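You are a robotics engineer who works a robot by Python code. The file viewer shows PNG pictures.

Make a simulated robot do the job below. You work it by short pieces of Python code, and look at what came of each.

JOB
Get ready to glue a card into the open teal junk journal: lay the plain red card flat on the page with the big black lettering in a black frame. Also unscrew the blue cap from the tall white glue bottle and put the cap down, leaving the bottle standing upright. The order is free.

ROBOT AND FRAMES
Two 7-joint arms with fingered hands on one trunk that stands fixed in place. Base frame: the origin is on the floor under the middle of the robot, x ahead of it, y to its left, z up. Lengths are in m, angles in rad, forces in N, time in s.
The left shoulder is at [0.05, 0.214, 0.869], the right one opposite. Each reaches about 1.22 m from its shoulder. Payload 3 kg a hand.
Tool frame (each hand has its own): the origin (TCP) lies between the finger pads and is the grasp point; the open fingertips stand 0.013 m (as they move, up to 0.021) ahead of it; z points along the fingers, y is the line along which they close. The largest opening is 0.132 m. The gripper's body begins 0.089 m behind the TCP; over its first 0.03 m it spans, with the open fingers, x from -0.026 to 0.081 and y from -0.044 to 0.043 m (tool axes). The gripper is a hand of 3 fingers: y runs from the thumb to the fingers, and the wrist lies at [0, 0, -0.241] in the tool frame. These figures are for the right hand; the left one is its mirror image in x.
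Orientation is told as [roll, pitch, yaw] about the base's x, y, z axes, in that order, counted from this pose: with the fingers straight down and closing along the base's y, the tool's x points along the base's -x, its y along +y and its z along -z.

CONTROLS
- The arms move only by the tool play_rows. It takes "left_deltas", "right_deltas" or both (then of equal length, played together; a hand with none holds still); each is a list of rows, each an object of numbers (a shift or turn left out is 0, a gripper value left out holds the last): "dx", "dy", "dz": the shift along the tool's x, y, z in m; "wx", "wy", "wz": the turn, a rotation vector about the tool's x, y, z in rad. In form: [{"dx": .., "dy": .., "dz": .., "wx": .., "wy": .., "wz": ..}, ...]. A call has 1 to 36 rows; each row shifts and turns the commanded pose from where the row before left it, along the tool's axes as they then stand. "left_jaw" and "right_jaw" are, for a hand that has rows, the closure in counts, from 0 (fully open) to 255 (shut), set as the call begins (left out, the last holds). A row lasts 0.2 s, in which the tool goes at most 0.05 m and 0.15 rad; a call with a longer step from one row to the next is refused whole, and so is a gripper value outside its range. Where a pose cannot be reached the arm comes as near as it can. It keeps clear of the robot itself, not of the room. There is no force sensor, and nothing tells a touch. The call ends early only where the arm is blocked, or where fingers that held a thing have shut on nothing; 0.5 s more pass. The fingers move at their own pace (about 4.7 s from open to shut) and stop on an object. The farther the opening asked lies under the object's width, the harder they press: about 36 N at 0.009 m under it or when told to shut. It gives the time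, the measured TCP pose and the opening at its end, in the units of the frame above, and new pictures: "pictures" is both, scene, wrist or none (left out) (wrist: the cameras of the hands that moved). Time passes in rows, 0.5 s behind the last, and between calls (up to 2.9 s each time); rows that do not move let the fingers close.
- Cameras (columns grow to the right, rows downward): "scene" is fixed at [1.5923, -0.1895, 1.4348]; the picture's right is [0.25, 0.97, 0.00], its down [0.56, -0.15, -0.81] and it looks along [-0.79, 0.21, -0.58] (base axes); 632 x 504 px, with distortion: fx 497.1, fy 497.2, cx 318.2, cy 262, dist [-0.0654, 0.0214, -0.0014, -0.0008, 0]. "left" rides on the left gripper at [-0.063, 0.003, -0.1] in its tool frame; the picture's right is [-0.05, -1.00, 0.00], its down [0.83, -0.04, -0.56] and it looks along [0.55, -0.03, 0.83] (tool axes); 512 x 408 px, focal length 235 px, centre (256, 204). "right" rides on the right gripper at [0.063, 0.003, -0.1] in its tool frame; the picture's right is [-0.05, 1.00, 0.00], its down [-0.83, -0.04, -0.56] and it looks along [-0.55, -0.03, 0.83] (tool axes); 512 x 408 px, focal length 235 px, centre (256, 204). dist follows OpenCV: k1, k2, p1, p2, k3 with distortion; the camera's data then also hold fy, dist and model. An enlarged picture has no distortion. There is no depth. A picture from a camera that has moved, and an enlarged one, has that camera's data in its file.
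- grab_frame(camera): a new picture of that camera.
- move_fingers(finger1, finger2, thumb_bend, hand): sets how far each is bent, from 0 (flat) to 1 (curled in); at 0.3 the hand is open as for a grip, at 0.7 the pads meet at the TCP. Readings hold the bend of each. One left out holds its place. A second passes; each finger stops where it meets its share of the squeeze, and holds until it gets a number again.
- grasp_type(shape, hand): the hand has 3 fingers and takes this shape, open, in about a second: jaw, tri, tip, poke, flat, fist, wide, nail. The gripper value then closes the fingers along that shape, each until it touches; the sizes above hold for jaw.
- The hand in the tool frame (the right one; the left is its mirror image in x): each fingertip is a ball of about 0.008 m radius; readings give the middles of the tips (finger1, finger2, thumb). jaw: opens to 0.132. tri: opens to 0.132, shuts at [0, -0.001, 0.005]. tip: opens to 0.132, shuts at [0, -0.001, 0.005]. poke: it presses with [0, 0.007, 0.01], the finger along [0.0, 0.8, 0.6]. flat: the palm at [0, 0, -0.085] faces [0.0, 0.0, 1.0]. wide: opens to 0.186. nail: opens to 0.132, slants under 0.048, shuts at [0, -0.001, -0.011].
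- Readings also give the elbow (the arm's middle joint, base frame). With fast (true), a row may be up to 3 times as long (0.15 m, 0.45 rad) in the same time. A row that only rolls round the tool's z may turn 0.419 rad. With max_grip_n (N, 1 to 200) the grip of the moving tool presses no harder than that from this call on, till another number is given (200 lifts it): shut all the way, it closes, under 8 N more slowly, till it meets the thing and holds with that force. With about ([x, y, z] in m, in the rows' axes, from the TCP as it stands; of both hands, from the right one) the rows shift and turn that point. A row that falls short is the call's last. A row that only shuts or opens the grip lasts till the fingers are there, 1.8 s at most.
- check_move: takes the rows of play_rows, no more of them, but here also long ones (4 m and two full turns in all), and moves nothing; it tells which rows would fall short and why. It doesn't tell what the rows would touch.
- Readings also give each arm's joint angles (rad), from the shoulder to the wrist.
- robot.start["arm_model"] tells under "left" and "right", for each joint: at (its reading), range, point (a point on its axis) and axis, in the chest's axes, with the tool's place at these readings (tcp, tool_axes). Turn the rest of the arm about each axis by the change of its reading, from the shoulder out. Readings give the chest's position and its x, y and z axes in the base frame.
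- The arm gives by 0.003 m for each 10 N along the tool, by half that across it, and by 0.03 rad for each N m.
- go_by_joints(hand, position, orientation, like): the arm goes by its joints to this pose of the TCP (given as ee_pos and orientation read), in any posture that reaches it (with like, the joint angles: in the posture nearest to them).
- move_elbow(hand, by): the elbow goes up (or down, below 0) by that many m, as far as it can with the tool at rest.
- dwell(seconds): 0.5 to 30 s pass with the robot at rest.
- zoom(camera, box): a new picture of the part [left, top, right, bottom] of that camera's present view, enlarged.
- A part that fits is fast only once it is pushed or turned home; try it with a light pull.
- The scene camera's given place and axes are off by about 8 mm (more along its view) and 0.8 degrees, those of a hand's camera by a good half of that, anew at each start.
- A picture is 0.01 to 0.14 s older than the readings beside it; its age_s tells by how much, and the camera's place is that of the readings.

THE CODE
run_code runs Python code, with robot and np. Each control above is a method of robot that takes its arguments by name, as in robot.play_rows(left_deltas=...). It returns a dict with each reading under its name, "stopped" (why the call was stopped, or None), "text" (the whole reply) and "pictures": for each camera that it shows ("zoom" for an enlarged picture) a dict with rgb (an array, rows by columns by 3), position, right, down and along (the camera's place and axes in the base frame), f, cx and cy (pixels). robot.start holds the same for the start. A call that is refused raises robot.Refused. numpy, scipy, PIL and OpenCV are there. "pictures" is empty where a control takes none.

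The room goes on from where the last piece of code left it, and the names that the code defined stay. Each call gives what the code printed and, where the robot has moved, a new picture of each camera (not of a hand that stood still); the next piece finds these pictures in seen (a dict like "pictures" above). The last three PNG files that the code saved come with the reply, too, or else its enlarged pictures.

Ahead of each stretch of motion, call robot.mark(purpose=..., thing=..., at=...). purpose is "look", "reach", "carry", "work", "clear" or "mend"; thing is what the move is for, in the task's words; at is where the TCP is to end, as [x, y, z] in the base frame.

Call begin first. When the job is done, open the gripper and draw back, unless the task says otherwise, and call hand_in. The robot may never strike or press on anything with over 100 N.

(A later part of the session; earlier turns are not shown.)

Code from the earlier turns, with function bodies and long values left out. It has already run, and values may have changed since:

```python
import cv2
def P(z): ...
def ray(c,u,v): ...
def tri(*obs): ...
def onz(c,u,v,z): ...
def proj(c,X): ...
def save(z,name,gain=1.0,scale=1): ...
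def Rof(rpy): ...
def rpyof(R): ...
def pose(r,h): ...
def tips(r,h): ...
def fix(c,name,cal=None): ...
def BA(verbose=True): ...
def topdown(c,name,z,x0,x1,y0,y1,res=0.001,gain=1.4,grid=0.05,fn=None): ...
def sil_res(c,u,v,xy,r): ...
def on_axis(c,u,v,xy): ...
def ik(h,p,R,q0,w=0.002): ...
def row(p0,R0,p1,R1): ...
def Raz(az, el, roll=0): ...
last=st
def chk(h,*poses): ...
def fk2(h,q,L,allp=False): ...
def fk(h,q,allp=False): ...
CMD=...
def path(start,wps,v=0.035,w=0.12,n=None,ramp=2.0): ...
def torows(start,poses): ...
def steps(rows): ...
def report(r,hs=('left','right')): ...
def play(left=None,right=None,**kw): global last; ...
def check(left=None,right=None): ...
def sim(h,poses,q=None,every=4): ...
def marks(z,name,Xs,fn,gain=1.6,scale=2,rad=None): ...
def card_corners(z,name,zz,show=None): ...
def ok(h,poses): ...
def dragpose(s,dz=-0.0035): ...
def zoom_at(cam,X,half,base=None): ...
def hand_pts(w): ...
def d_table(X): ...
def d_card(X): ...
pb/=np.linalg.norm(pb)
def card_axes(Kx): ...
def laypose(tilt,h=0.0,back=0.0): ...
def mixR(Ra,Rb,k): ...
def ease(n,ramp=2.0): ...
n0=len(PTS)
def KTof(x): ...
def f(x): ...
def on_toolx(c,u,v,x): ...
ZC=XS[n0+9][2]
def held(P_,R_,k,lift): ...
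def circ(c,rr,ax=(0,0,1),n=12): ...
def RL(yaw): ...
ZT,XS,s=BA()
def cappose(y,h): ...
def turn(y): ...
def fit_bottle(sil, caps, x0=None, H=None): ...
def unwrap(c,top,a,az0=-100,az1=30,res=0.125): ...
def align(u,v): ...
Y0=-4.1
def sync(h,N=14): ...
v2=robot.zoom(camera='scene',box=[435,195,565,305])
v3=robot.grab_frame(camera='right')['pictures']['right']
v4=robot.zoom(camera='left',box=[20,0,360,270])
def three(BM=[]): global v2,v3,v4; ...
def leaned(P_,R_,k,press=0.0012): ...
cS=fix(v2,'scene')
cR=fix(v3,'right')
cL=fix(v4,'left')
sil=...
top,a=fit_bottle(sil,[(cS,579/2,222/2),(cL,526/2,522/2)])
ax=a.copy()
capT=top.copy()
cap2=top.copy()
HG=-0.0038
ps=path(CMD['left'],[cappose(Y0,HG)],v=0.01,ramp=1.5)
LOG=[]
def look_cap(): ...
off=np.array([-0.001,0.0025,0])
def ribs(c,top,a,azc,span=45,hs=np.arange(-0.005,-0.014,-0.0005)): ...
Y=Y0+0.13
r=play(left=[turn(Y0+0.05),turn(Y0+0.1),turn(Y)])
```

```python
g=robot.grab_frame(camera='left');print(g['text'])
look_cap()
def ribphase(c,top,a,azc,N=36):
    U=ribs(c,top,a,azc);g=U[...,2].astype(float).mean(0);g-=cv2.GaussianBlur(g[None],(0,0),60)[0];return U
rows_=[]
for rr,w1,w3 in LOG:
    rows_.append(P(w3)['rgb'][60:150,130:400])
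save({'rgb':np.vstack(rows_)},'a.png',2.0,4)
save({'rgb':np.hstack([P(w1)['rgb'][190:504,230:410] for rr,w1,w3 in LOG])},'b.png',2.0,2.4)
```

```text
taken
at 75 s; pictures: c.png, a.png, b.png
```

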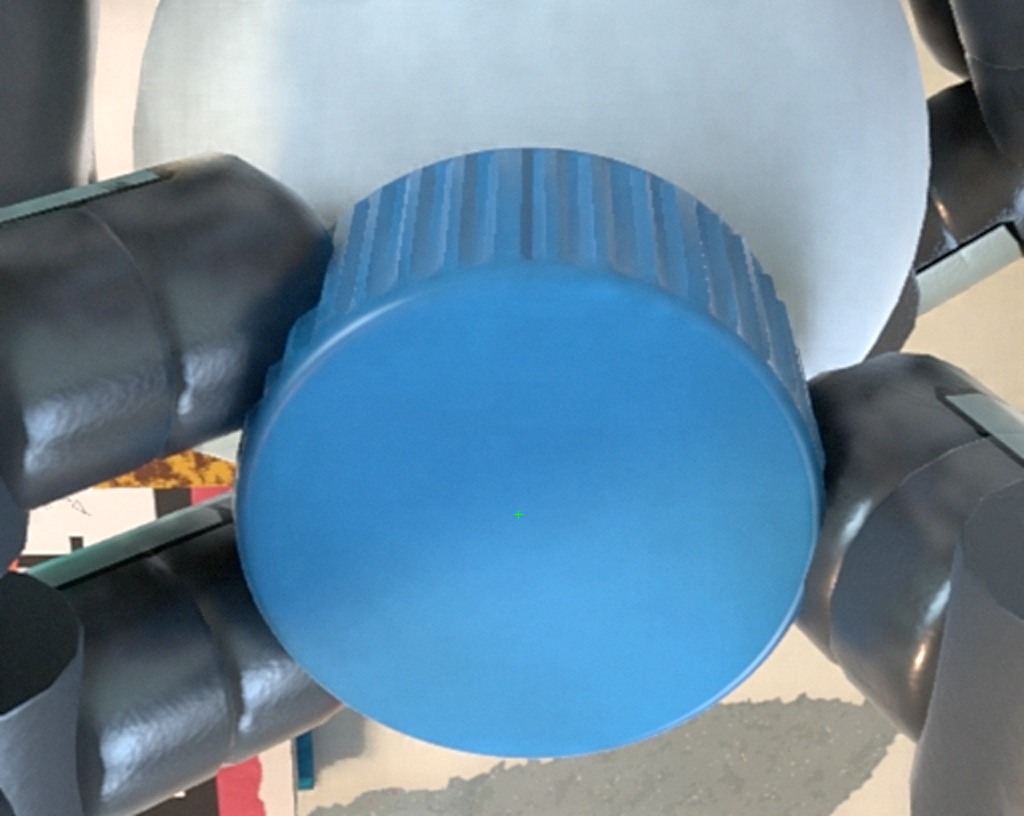

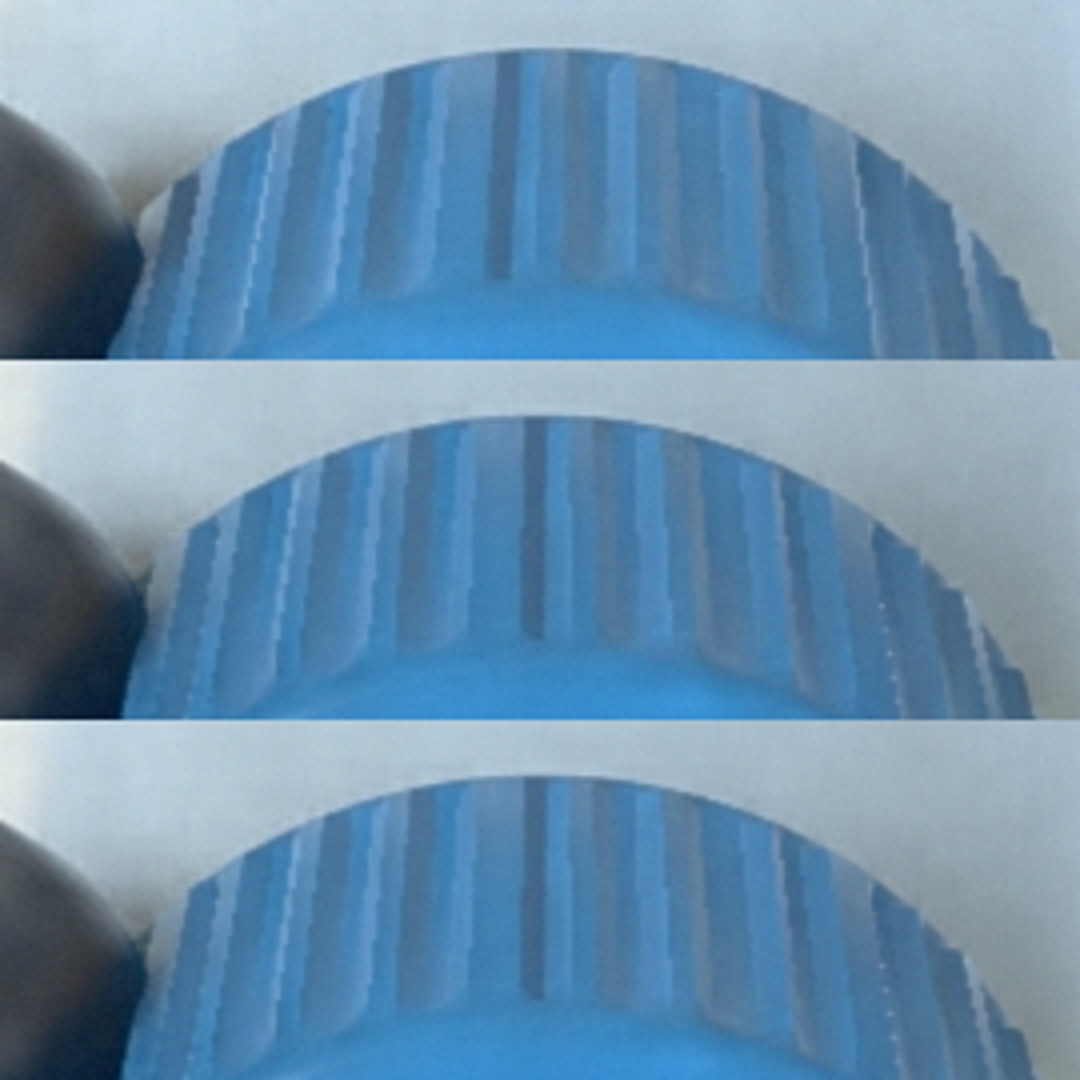

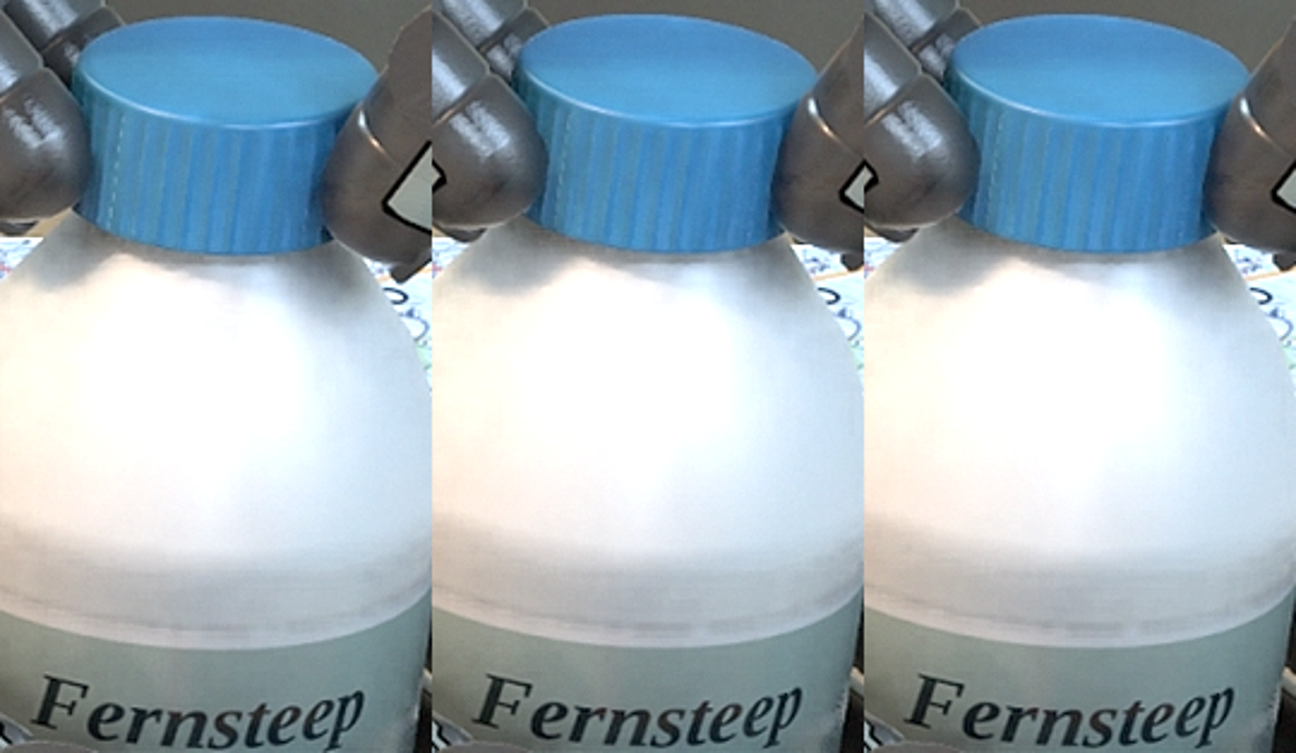

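```python
def cmp(n=3):
    save({'rgb':np.vstack([P(w3)['rgb'][55:165,110:420] for rr,w1,w3 in LOG[-n:]])},'a.png',2.0,3)
    save({'rgb':np.hstack([P(w1)['rgb'][180:504,230:420] for rr,w1,w3 in LOG[-n:]])},'b.png',1.8,2.3)
LOG.pop()
Y+=0.145
r=play(left=[turn(Y)]);report(r,['right'])
look_cap();cmp()
```

```text
t 75.4 stopped None
left pos [0.826  0.3961 0.9355] err mm [-0.4  0.   0.1] rot err [ 0.    0.   -0.02] w 0.0255 bend [0.62, 0.64, 0.63]
  tips [[-0.0114, 0.0227, 0.0049], [0.0125, 0.0184, 0.0057], [0.0004, -0.0207, 0.0025]] q [0.005, 0.405, 0.152, 0.023, -0.073, 0.565, -2.587] elbow [0.5488, 0.3168, 1.2199]
t 75.4 stopped None
right pos [0.8703 0.4255 0.8546] err mm [-1.4  1.1  0.3] rot err [-0.008 -0.003  0.011] w 0.0144 bend [0.73, 0.74, 0.66]
  tips [[0.0119, 0.0031, 0.001], [-0.0121, 0.0014, 0.0004], [-0.0002, -0.0089, -0.0008]] q [-0.284, 0.545, -0.265, 0.115, 0.358, -0.164, -1.984] elbow [0.4876, 0.0908, 0.978]
at 75 s; pictures: scene, left, c.png, a.png, b.png
```

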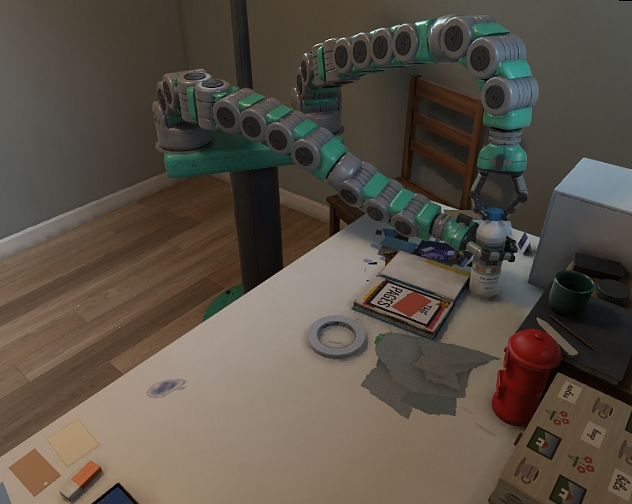

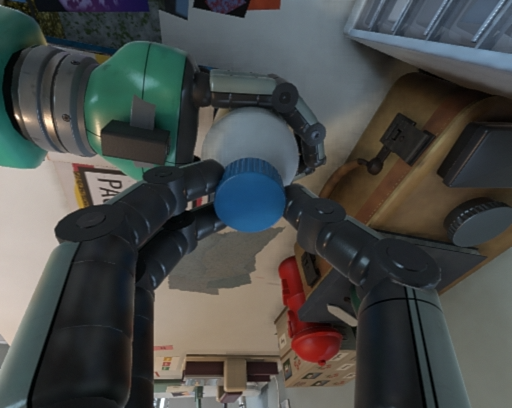

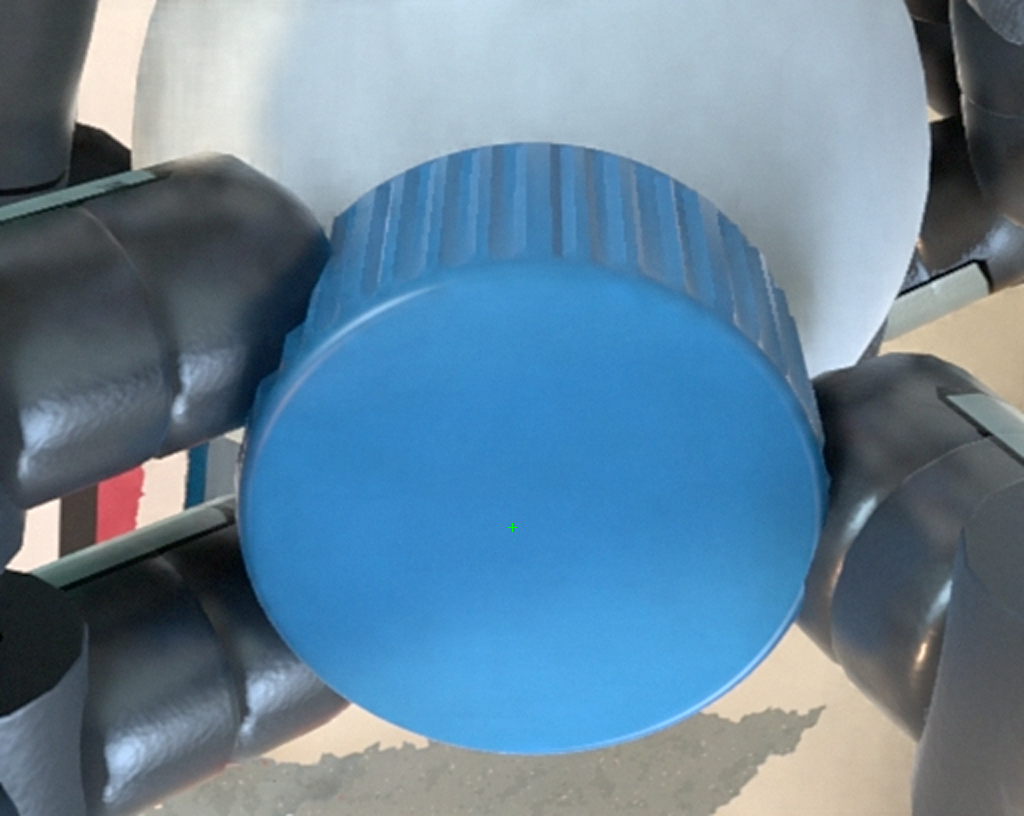

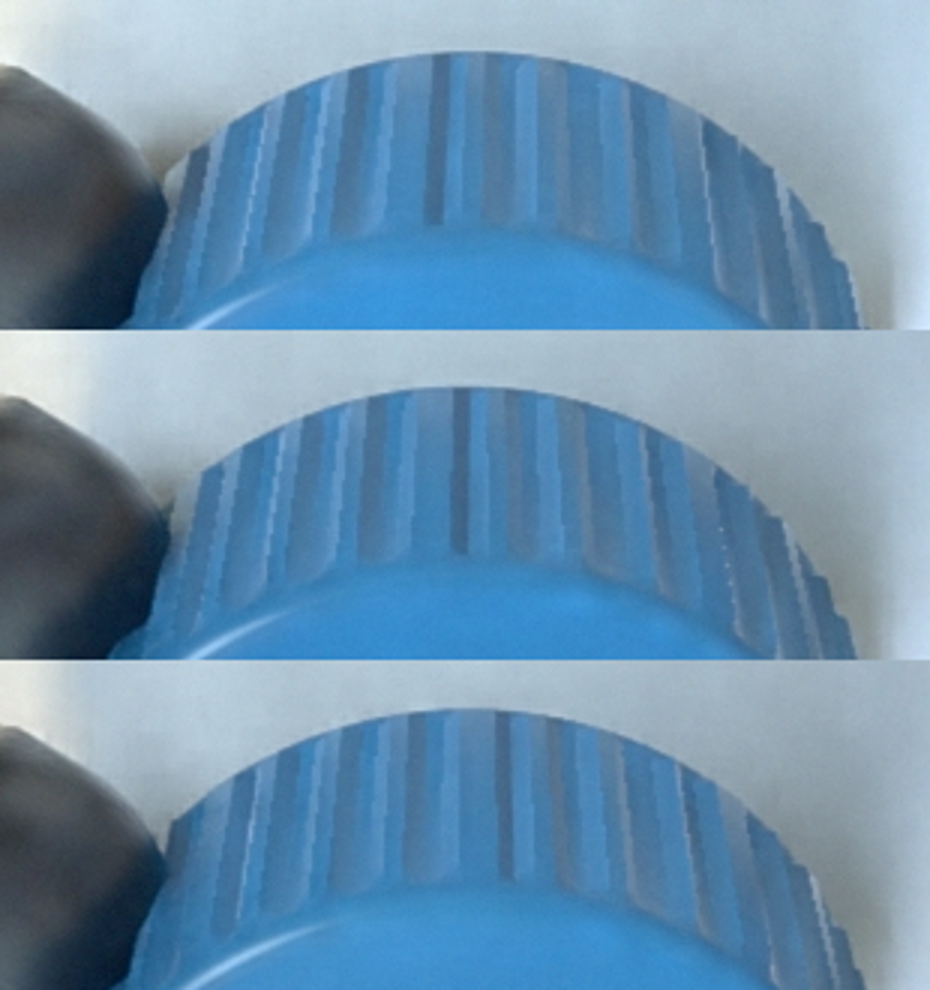

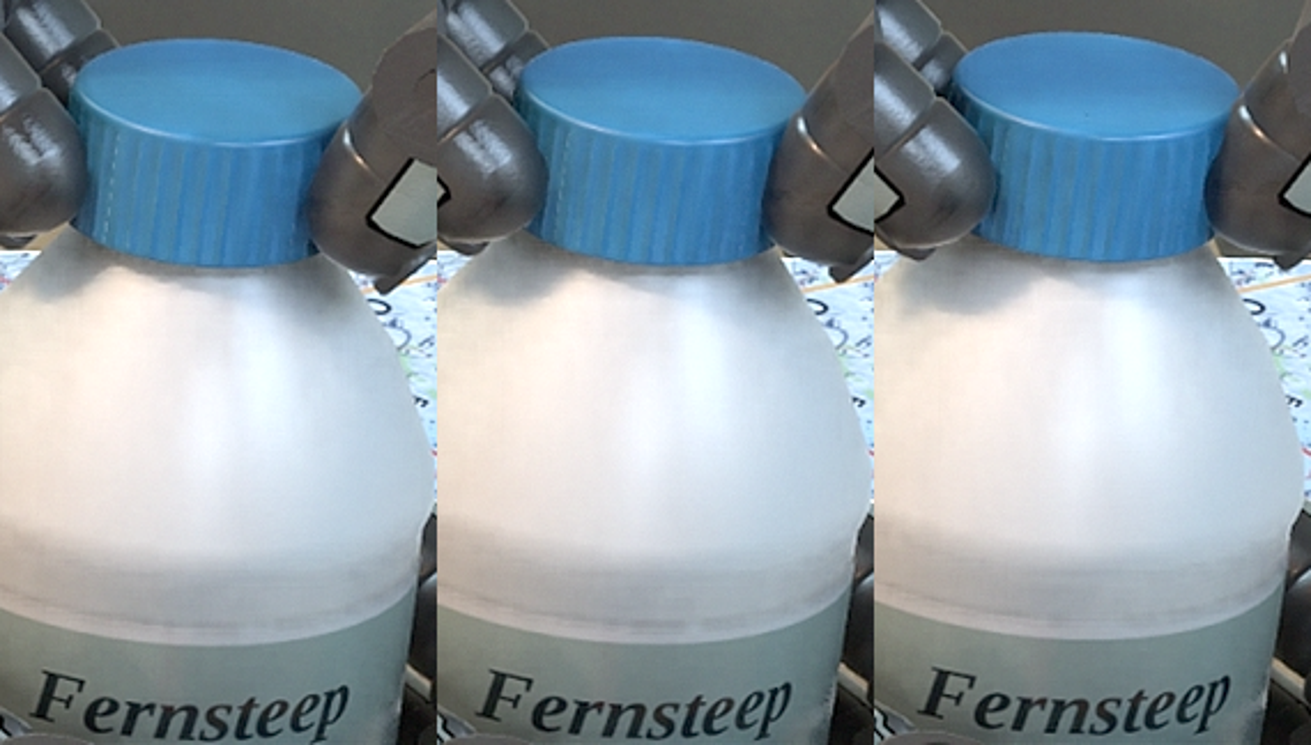

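```python
Y+=0.145
r=play(left=[turn(Y)]);report(r,['right'])
look_cap();cmp()
```

```text
t 75.9 stopped None
left pos [0.8277 0.3957 0.9344] err mm [ 1.5 -0.7 -1.1] rot err [-0.     0.002 -0.021] w 0.0245 bend [0.62, 0.65, 0.63]
  tips [[-0.0114, 0.0227, 0.0049], [0.0119, 0.0166, 0.004], [0.0004, -0.0207, 0.0025]] q [-0.019, 0.412, 0.166, 0.009, -0.077, 0.576, -2.45] elbow [0.551, 0.3162, 1.217]
t 75.9 stopped None
right pos [0.869  0.426  0.8549] err mm [-2.7  1.6  0.6] rot err [-0.01  -0.007  0.013] w 0.0143 bend [0.73, 0.74, 0.66]
  tips [[0.0119, 0.0019, 0.0012], [-0.0116, 0.0027, -0.0005], [-0.0002, -0.0089, -0.0008]] q [-0.284, 0.545, -0.265, 0.115, 0.356, -0.164, -1.986] elbow [0.4876, 0.0908, 0.978]
at 76 s; pictures: scene, left, c.png, a.png, b.png
```

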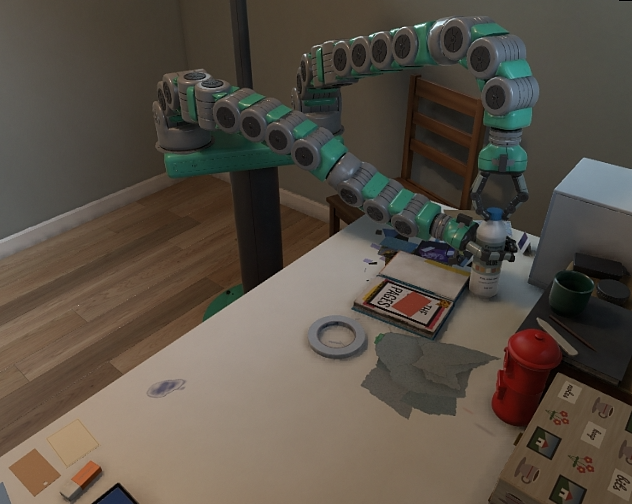

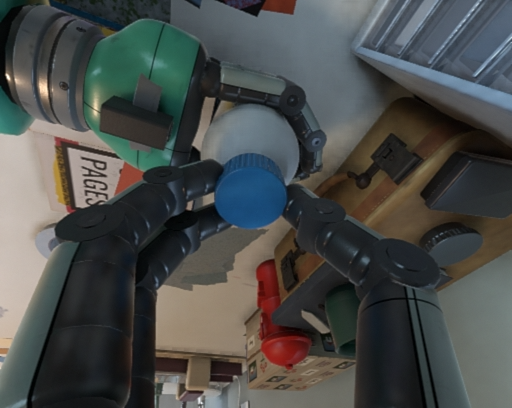

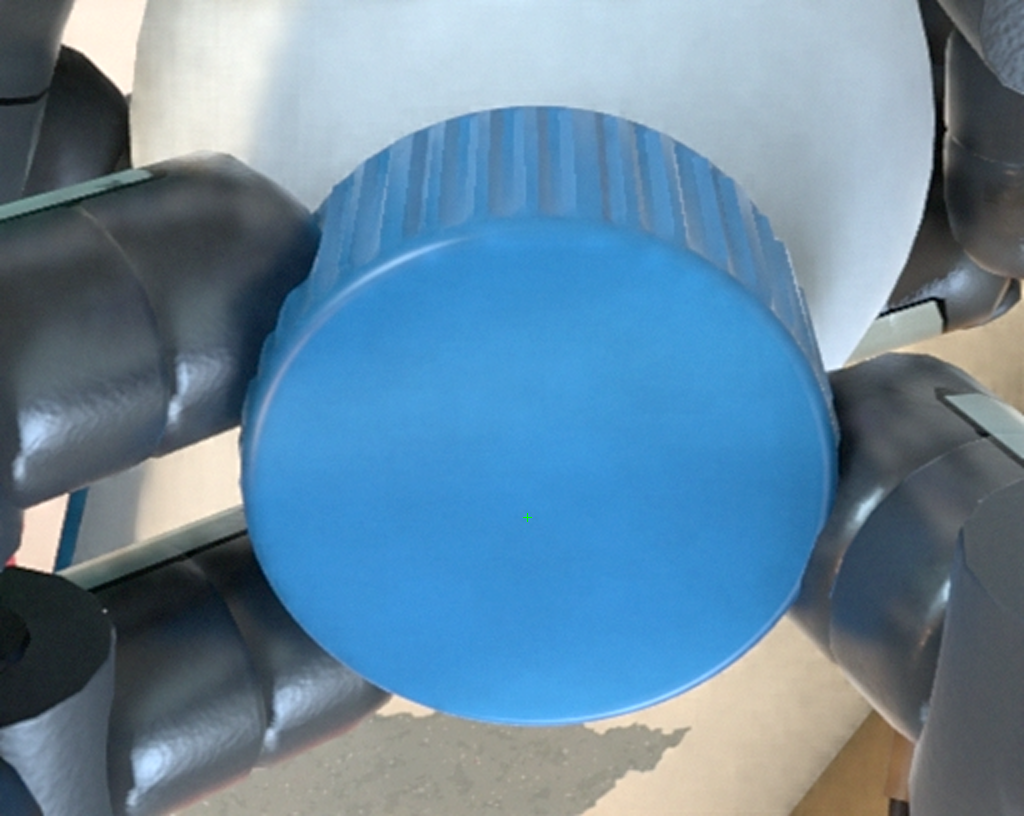

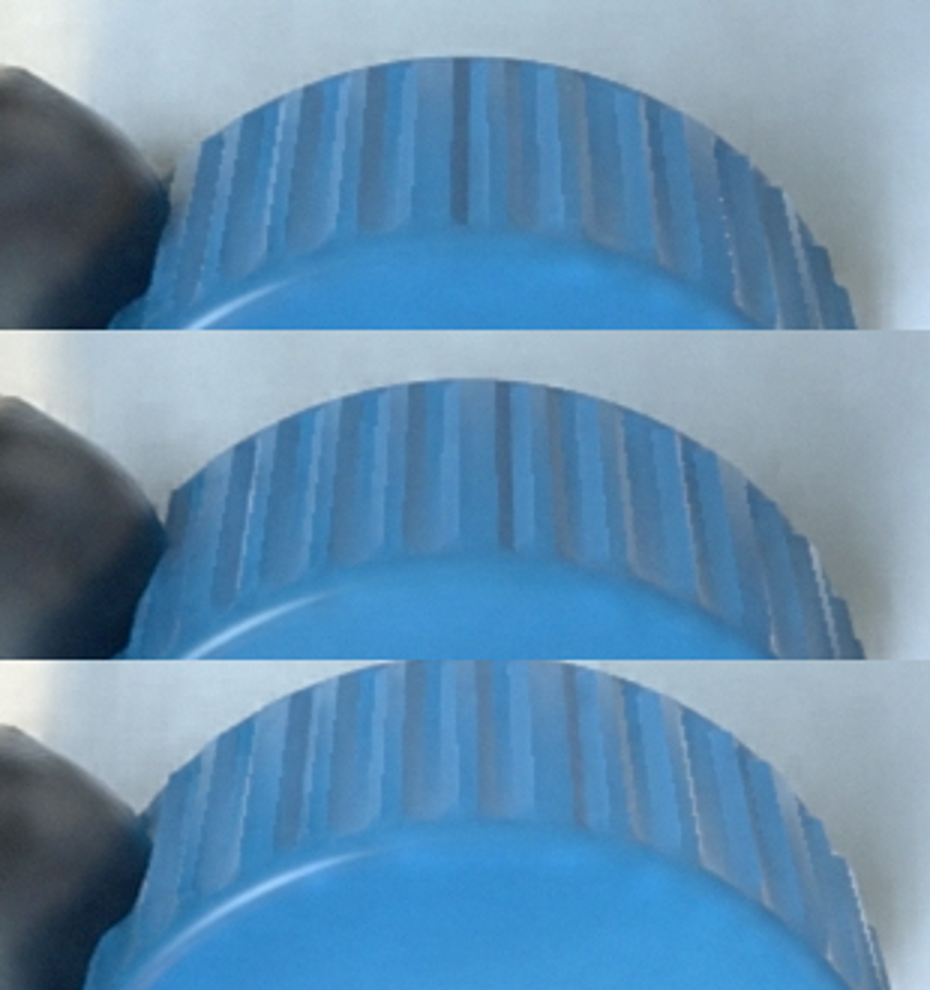

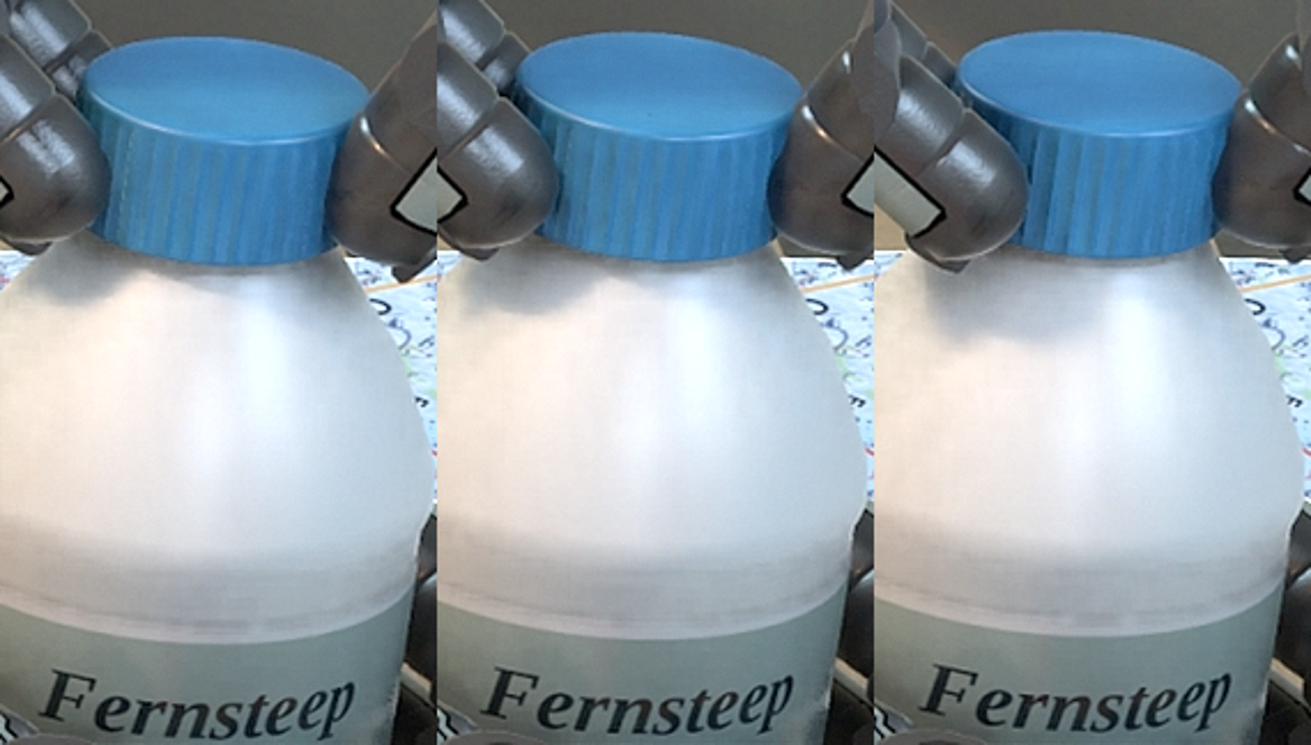

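```python
r=robot.dwell(seconds=0.5);last=r;report(r)
look_cap();cmp(2)
```

```text
t 76.4 stopped None
left pos [0.8278 0.3957 0.9343] err mm [ 1.6 -0.7 -1.2] rot err [-0.     0.002 -0.021] w 0.0245 bend [0.62, 0.66, 0.63]
  tips [[-0.0114, 0.0227, 0.0049], [0.012, 0.016, 0.0047], [0.0004, -0.0207, 0.0025]] q [-0.019, 0.412, 0.166, 0.009, -0.077, 0.576, -2.449] elbow [0.551, 0.3162, 1.217]
right pos [0.869  0.426  0.8549] err mm [-2.7  1.6  0.6] rot err [-0.012 -0.008  0.011] w 0.0143 bend [0.73, 0.74, 0.66]
  tips [[0.0119, 0.0019, 0.0012], [-0.0116, 0.0027, -0.0005], [-0.0002, -0.0089, -0.0008]] q [-0.288, 0.543, -0.264, 0.115, 0.358, -0.166, -1.988] elbow [0.4876, 0.0908, 0.978]
at 76 s; pictures: scene, c.png, a.png, b.png
```

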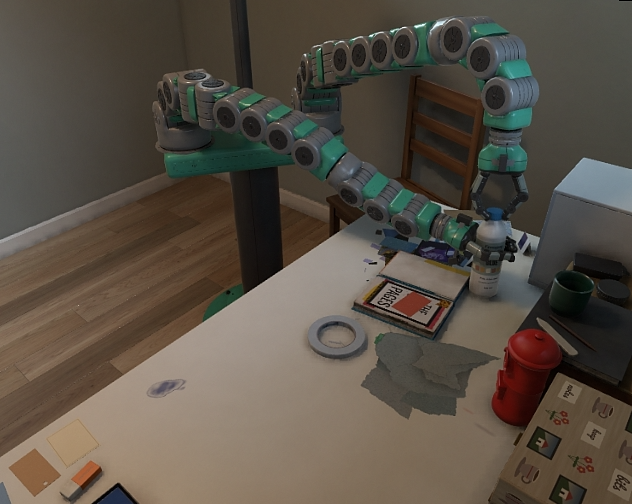

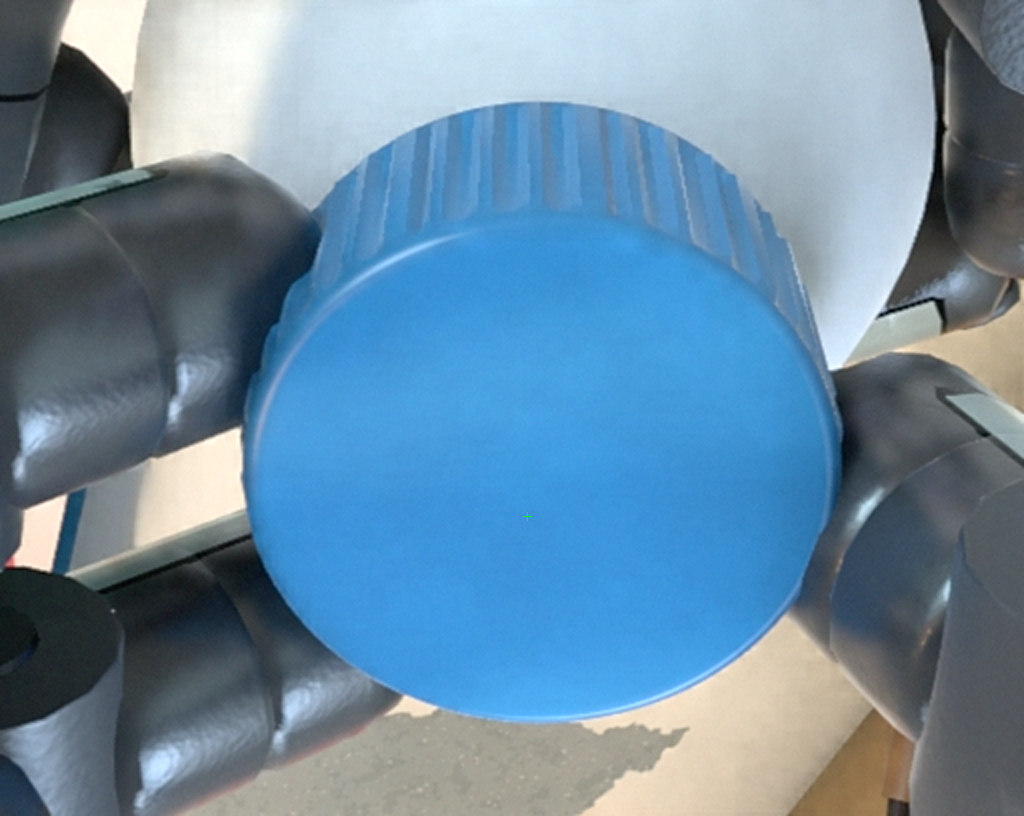

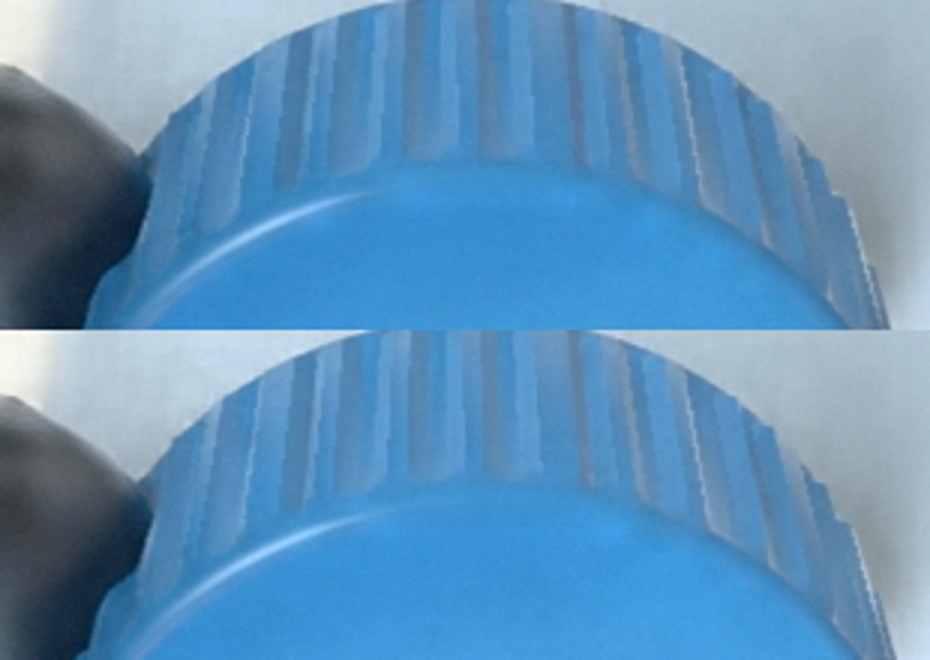

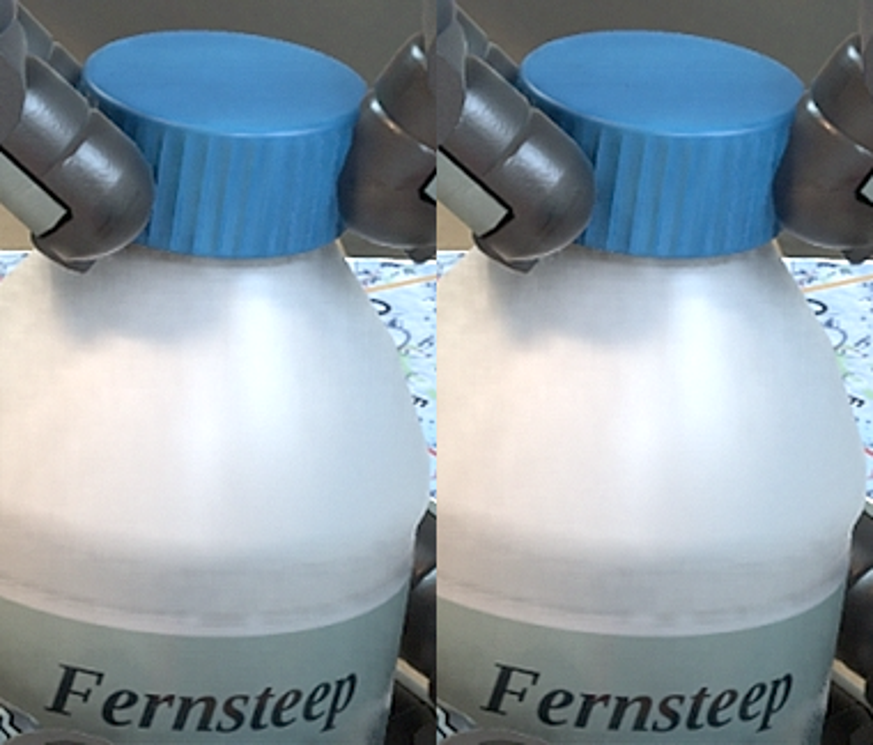

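```python
off=np.array([0,0.002,0]);cT=top.copy()
robot.mark(purpose='mend',thing='blue cap',at=[float(x) for x in cappose(Y0,0.018)[0]])
ps=[CMD['left']]*2+path(CMD['left'],[cappose(Y0,0.019)],v=0.008,w=0.13,ramp=1.2)
check(left=ps)
r=play(left=ps,left_jaw=178);report(r,['right'])
three([top])
```

```text
[(7, np.float64(0.0059), np.float64(0.11))]
every row is in reach
left fingertips at the last pose, as now bent (base frame): [[0.799, 0.393, 0.95], [0.817, 0.376, 0.953], [0.839, 0.407, 0.957]]
t 79.6 stopped None
left pos [0.8232 0.3954 0.9577] err mm [ 0.2  0.1 -0.1] rot err [-0.002  0.001  0.002] w 0.0409 bend [0.58, 0.58, 0.58]
  tips [[-0.012, 0.0279, 0.0047], [0.0123, 0.028, 0.0051], [0.0001, -0.0289, 0.0042]] q [0.077, 0.398, 0.105, 0.017, -0.049, 0.581, -2.815] elbow [0.5467, 0.3227, 1.2348]
t 79.6 stopped None
right pos [0.8711 0.4245 0.855 ] err mm [-0.6  0.1  0.7] rot err [-0.001 -0.001  0.001] w 0.0143 bend [0.73, 0.74, 0.66]
  tips [[0.0119, 0.0019, 0.0012], [-0.0116, 0.0027, -0.0005], [-0.0002, -0.0089, -0.0008]] q [-0.295, 0.543, -0.26, 0.119, 0.372, -0.169, -1.984] elbow [0.488, 0.0919, 0.9767]
at 80 s; pictures: scene, right, left, b.png, c.png, a.png
```

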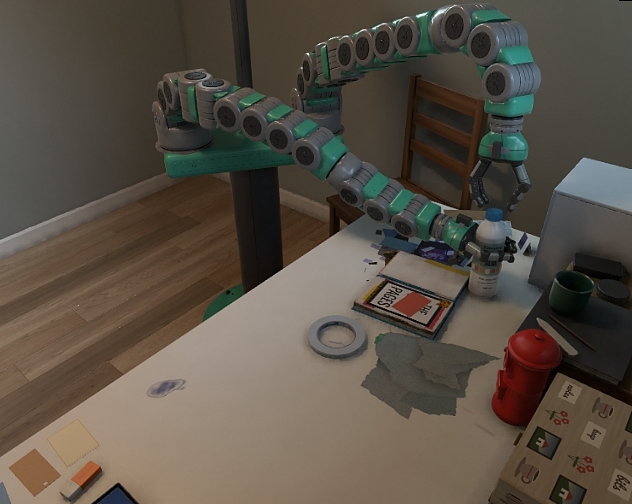

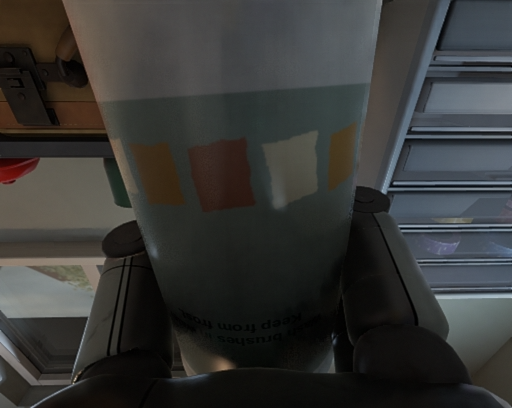

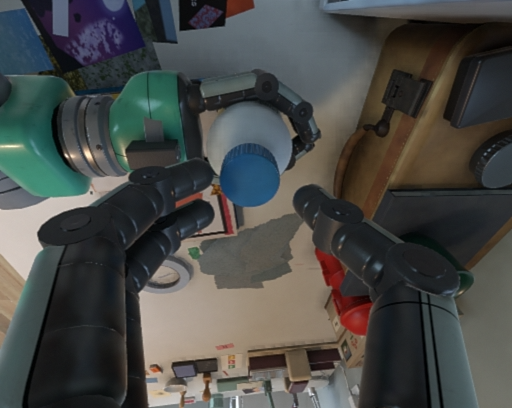

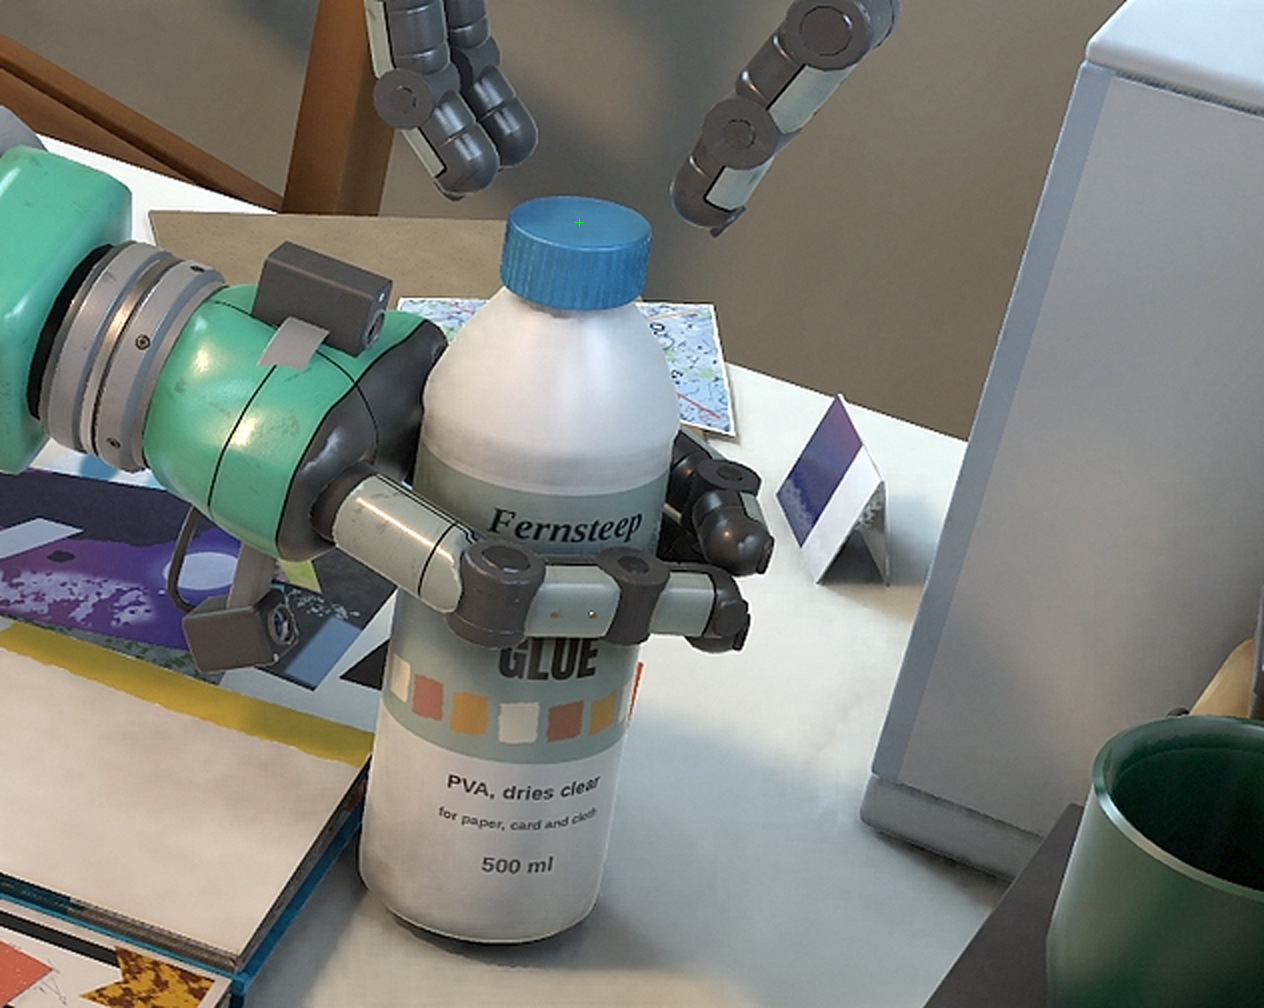

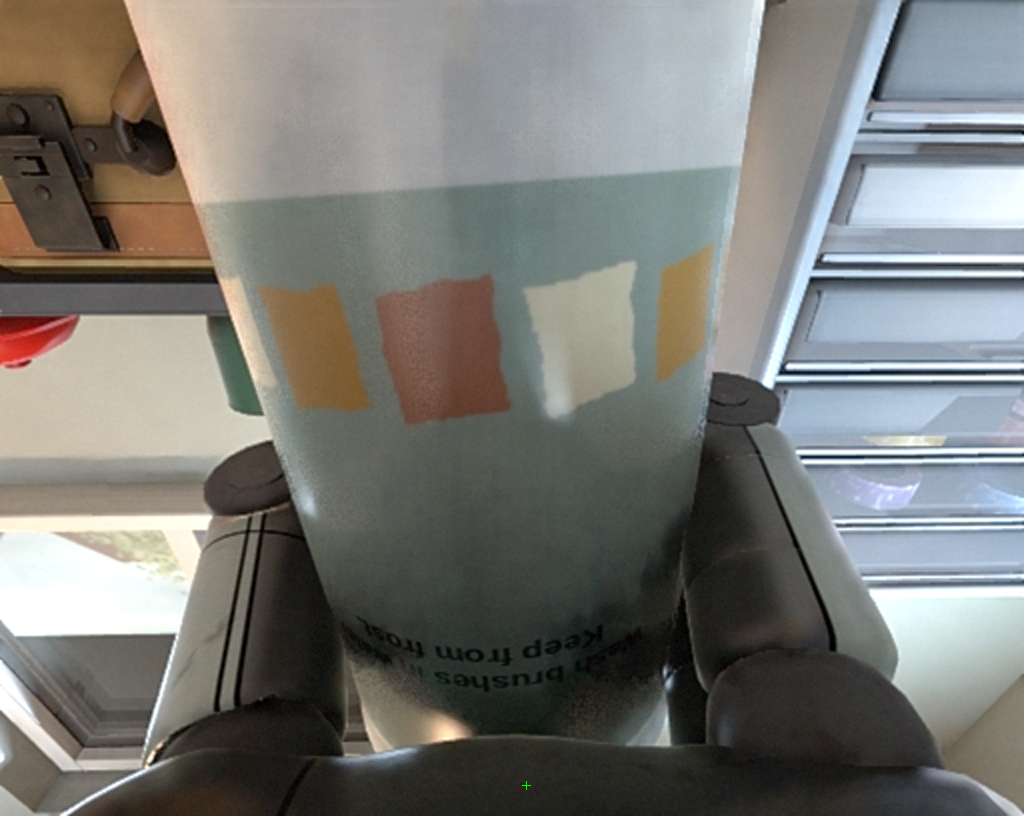

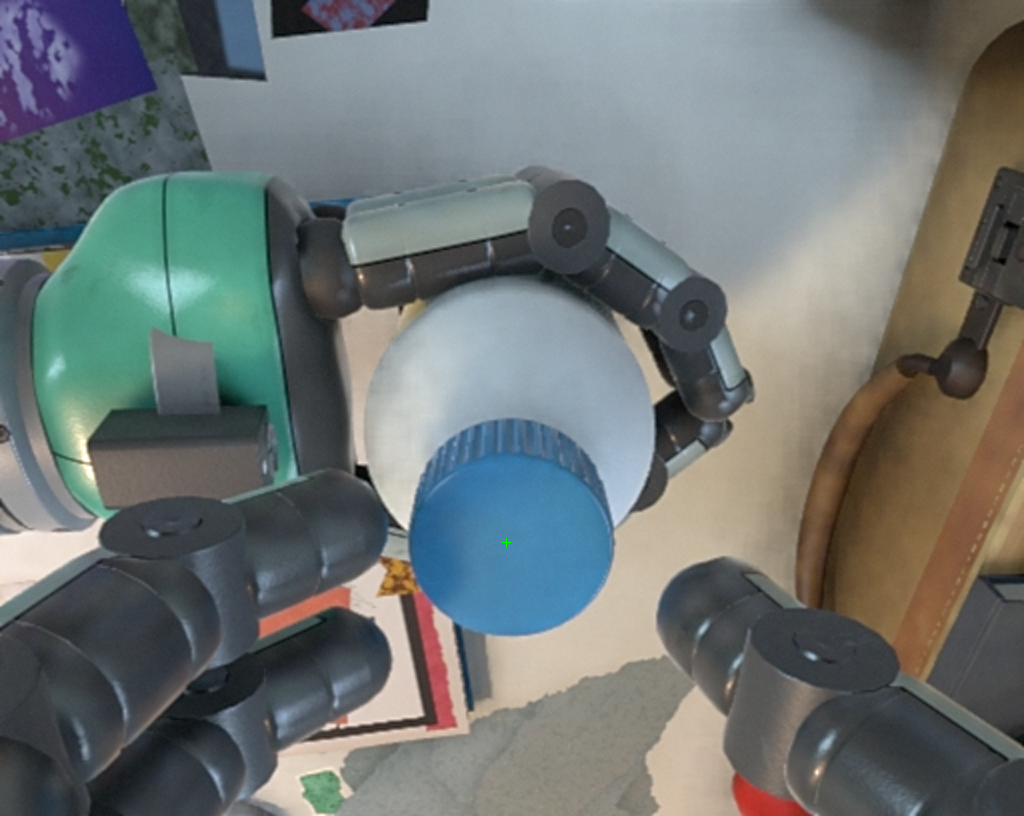

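```python
cS=fix(v2,'scene');cR=fix(v3,'right');cL=fix(v4,'left')
sil=[(cS,u/2,v/2) for u,v in ((417,455),(388,655),(375,740),(359,860),(672,470),(636,680),(625,760),(604,880))]+[(cR,u/2,v/2) for u,v in ((130,10),(199,205),(268,400),(764,10),(739,167),(713,360))]
top,a=fit_bottle(sil,[(cS,579/2,223/2),(cL,511/2,546/2)])
print('foot to page edge',(top-(ZC-ZT)*a-XS[n0+8])@pb)
tn=np.radians(9.5);an=np.array([-np.sin(tn)*np.cos(np.radians(22)),-np.sin(tn)*np.sin(np.radians(22)),np.cos(tn)])
Q=align(a,an);Hh=ZC-ZT
def rimz(top,a): return top[2]-Hh*a[2]-0.027*np.hypot(a[0],a[1])
dzr=rimz(top,a)-rimz(top,an);print(dzr)
pc,Rc=CMD['right'];pN=top+Q@(pc-top)+[0,0,dzr];RN=Q@Rc
pr=path(CMD['right'],[(pc+[0,0,0.003],Rc,0.003),(pN+[0,0,0.003],RN),(pN,RN,0.003)],w=0.03,ramp=1.0)
T=align(np.array([0,0,1.]),an);ax=an.copy();cT=top+[0,0,dzr]
pl=path(CMD['left'],[cappose(Y0,0.021)],n=len(pr),ramp=1.0)
check(left=pl,right=pr);print('cam low',(pN+RN@[0.081,0,-0.11])[2])
robot.mark(purpose='mend',thing='tall white glue bottle',at=[float(x) for x in pN])
r=play(left=pl,right=pr,left_jaw=225)
three([cT])
```

```text
top [0.8247 0.3942 0.9389] axis [-0.1033  0.0043  0.9946] tilt 5.93 foot [0.845  0.3933 0.7434] res [ 0.   0.4  0.8  0.6 -0.2 -0.2  0.4  0.3 -0.2 -0.6 -1.3 -0.3 -0.5 -0.4 -0.2  0.1  0.3  0.1 -0.2  0.1]
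foot to page edge 0.036527288750506766
2.3105602974915485e-05
[(6, np.float64(0.0005), np.float64(0.011)), (6, np.float64(0.0037), np.float64(0.036))]
every row is in reach
left fingertips at the last pose, as now bent (base frame): [[0.794, 0.388, 0.95], [0.808, 0.369, 0.951], [0.847, 0.411, 0.961]]
right fingertips at the last pose, as now bent (base frame): [[0.876, 0.432, 0.847], [0.873, 0.433, 0.871], [0.88, 0.422, 0.86]]
cam low 0.7746202779026082
t 81.3 stopped None
left pos [0.8231 0.3942 0.9603] err mm [0.  0.2 0.4] rot err [-0.001  0.     0.001] w 0.0162 bend [0.65, 0.65, 0.65]
  tips [[-0.012, 0.0157, 0.0042], [0.0125, 0.015, 0.005], [0.0002, -0.0162, 0.0035]] q [0.073, 0.372, 0.091, 0.061, -0.103, 0.536, -2.787] elbow [0.535, 0.3084, 1.2533]
right pos [0.8748 0.4309 0.8601] err mm [-0.9  0.8  1.1] rot err [ 0.002 -0.002  0.   ] w 0.0144 bend [0.73, 0.74, 0.66]
  tips [[0.0119, 0.0019, 0.0012], [-0.0121, 0.0021, 0.0001], [-0.0002, -0.0089, -0.0008]] q [-0.276, 0.579, -0.267, 0.079, 0.316, -0.176, -1.977] elbow [0.4893, 0.0918, 0.943]
at 81 s; pictures: scene, right, left, b.png, c.png, a.png
```

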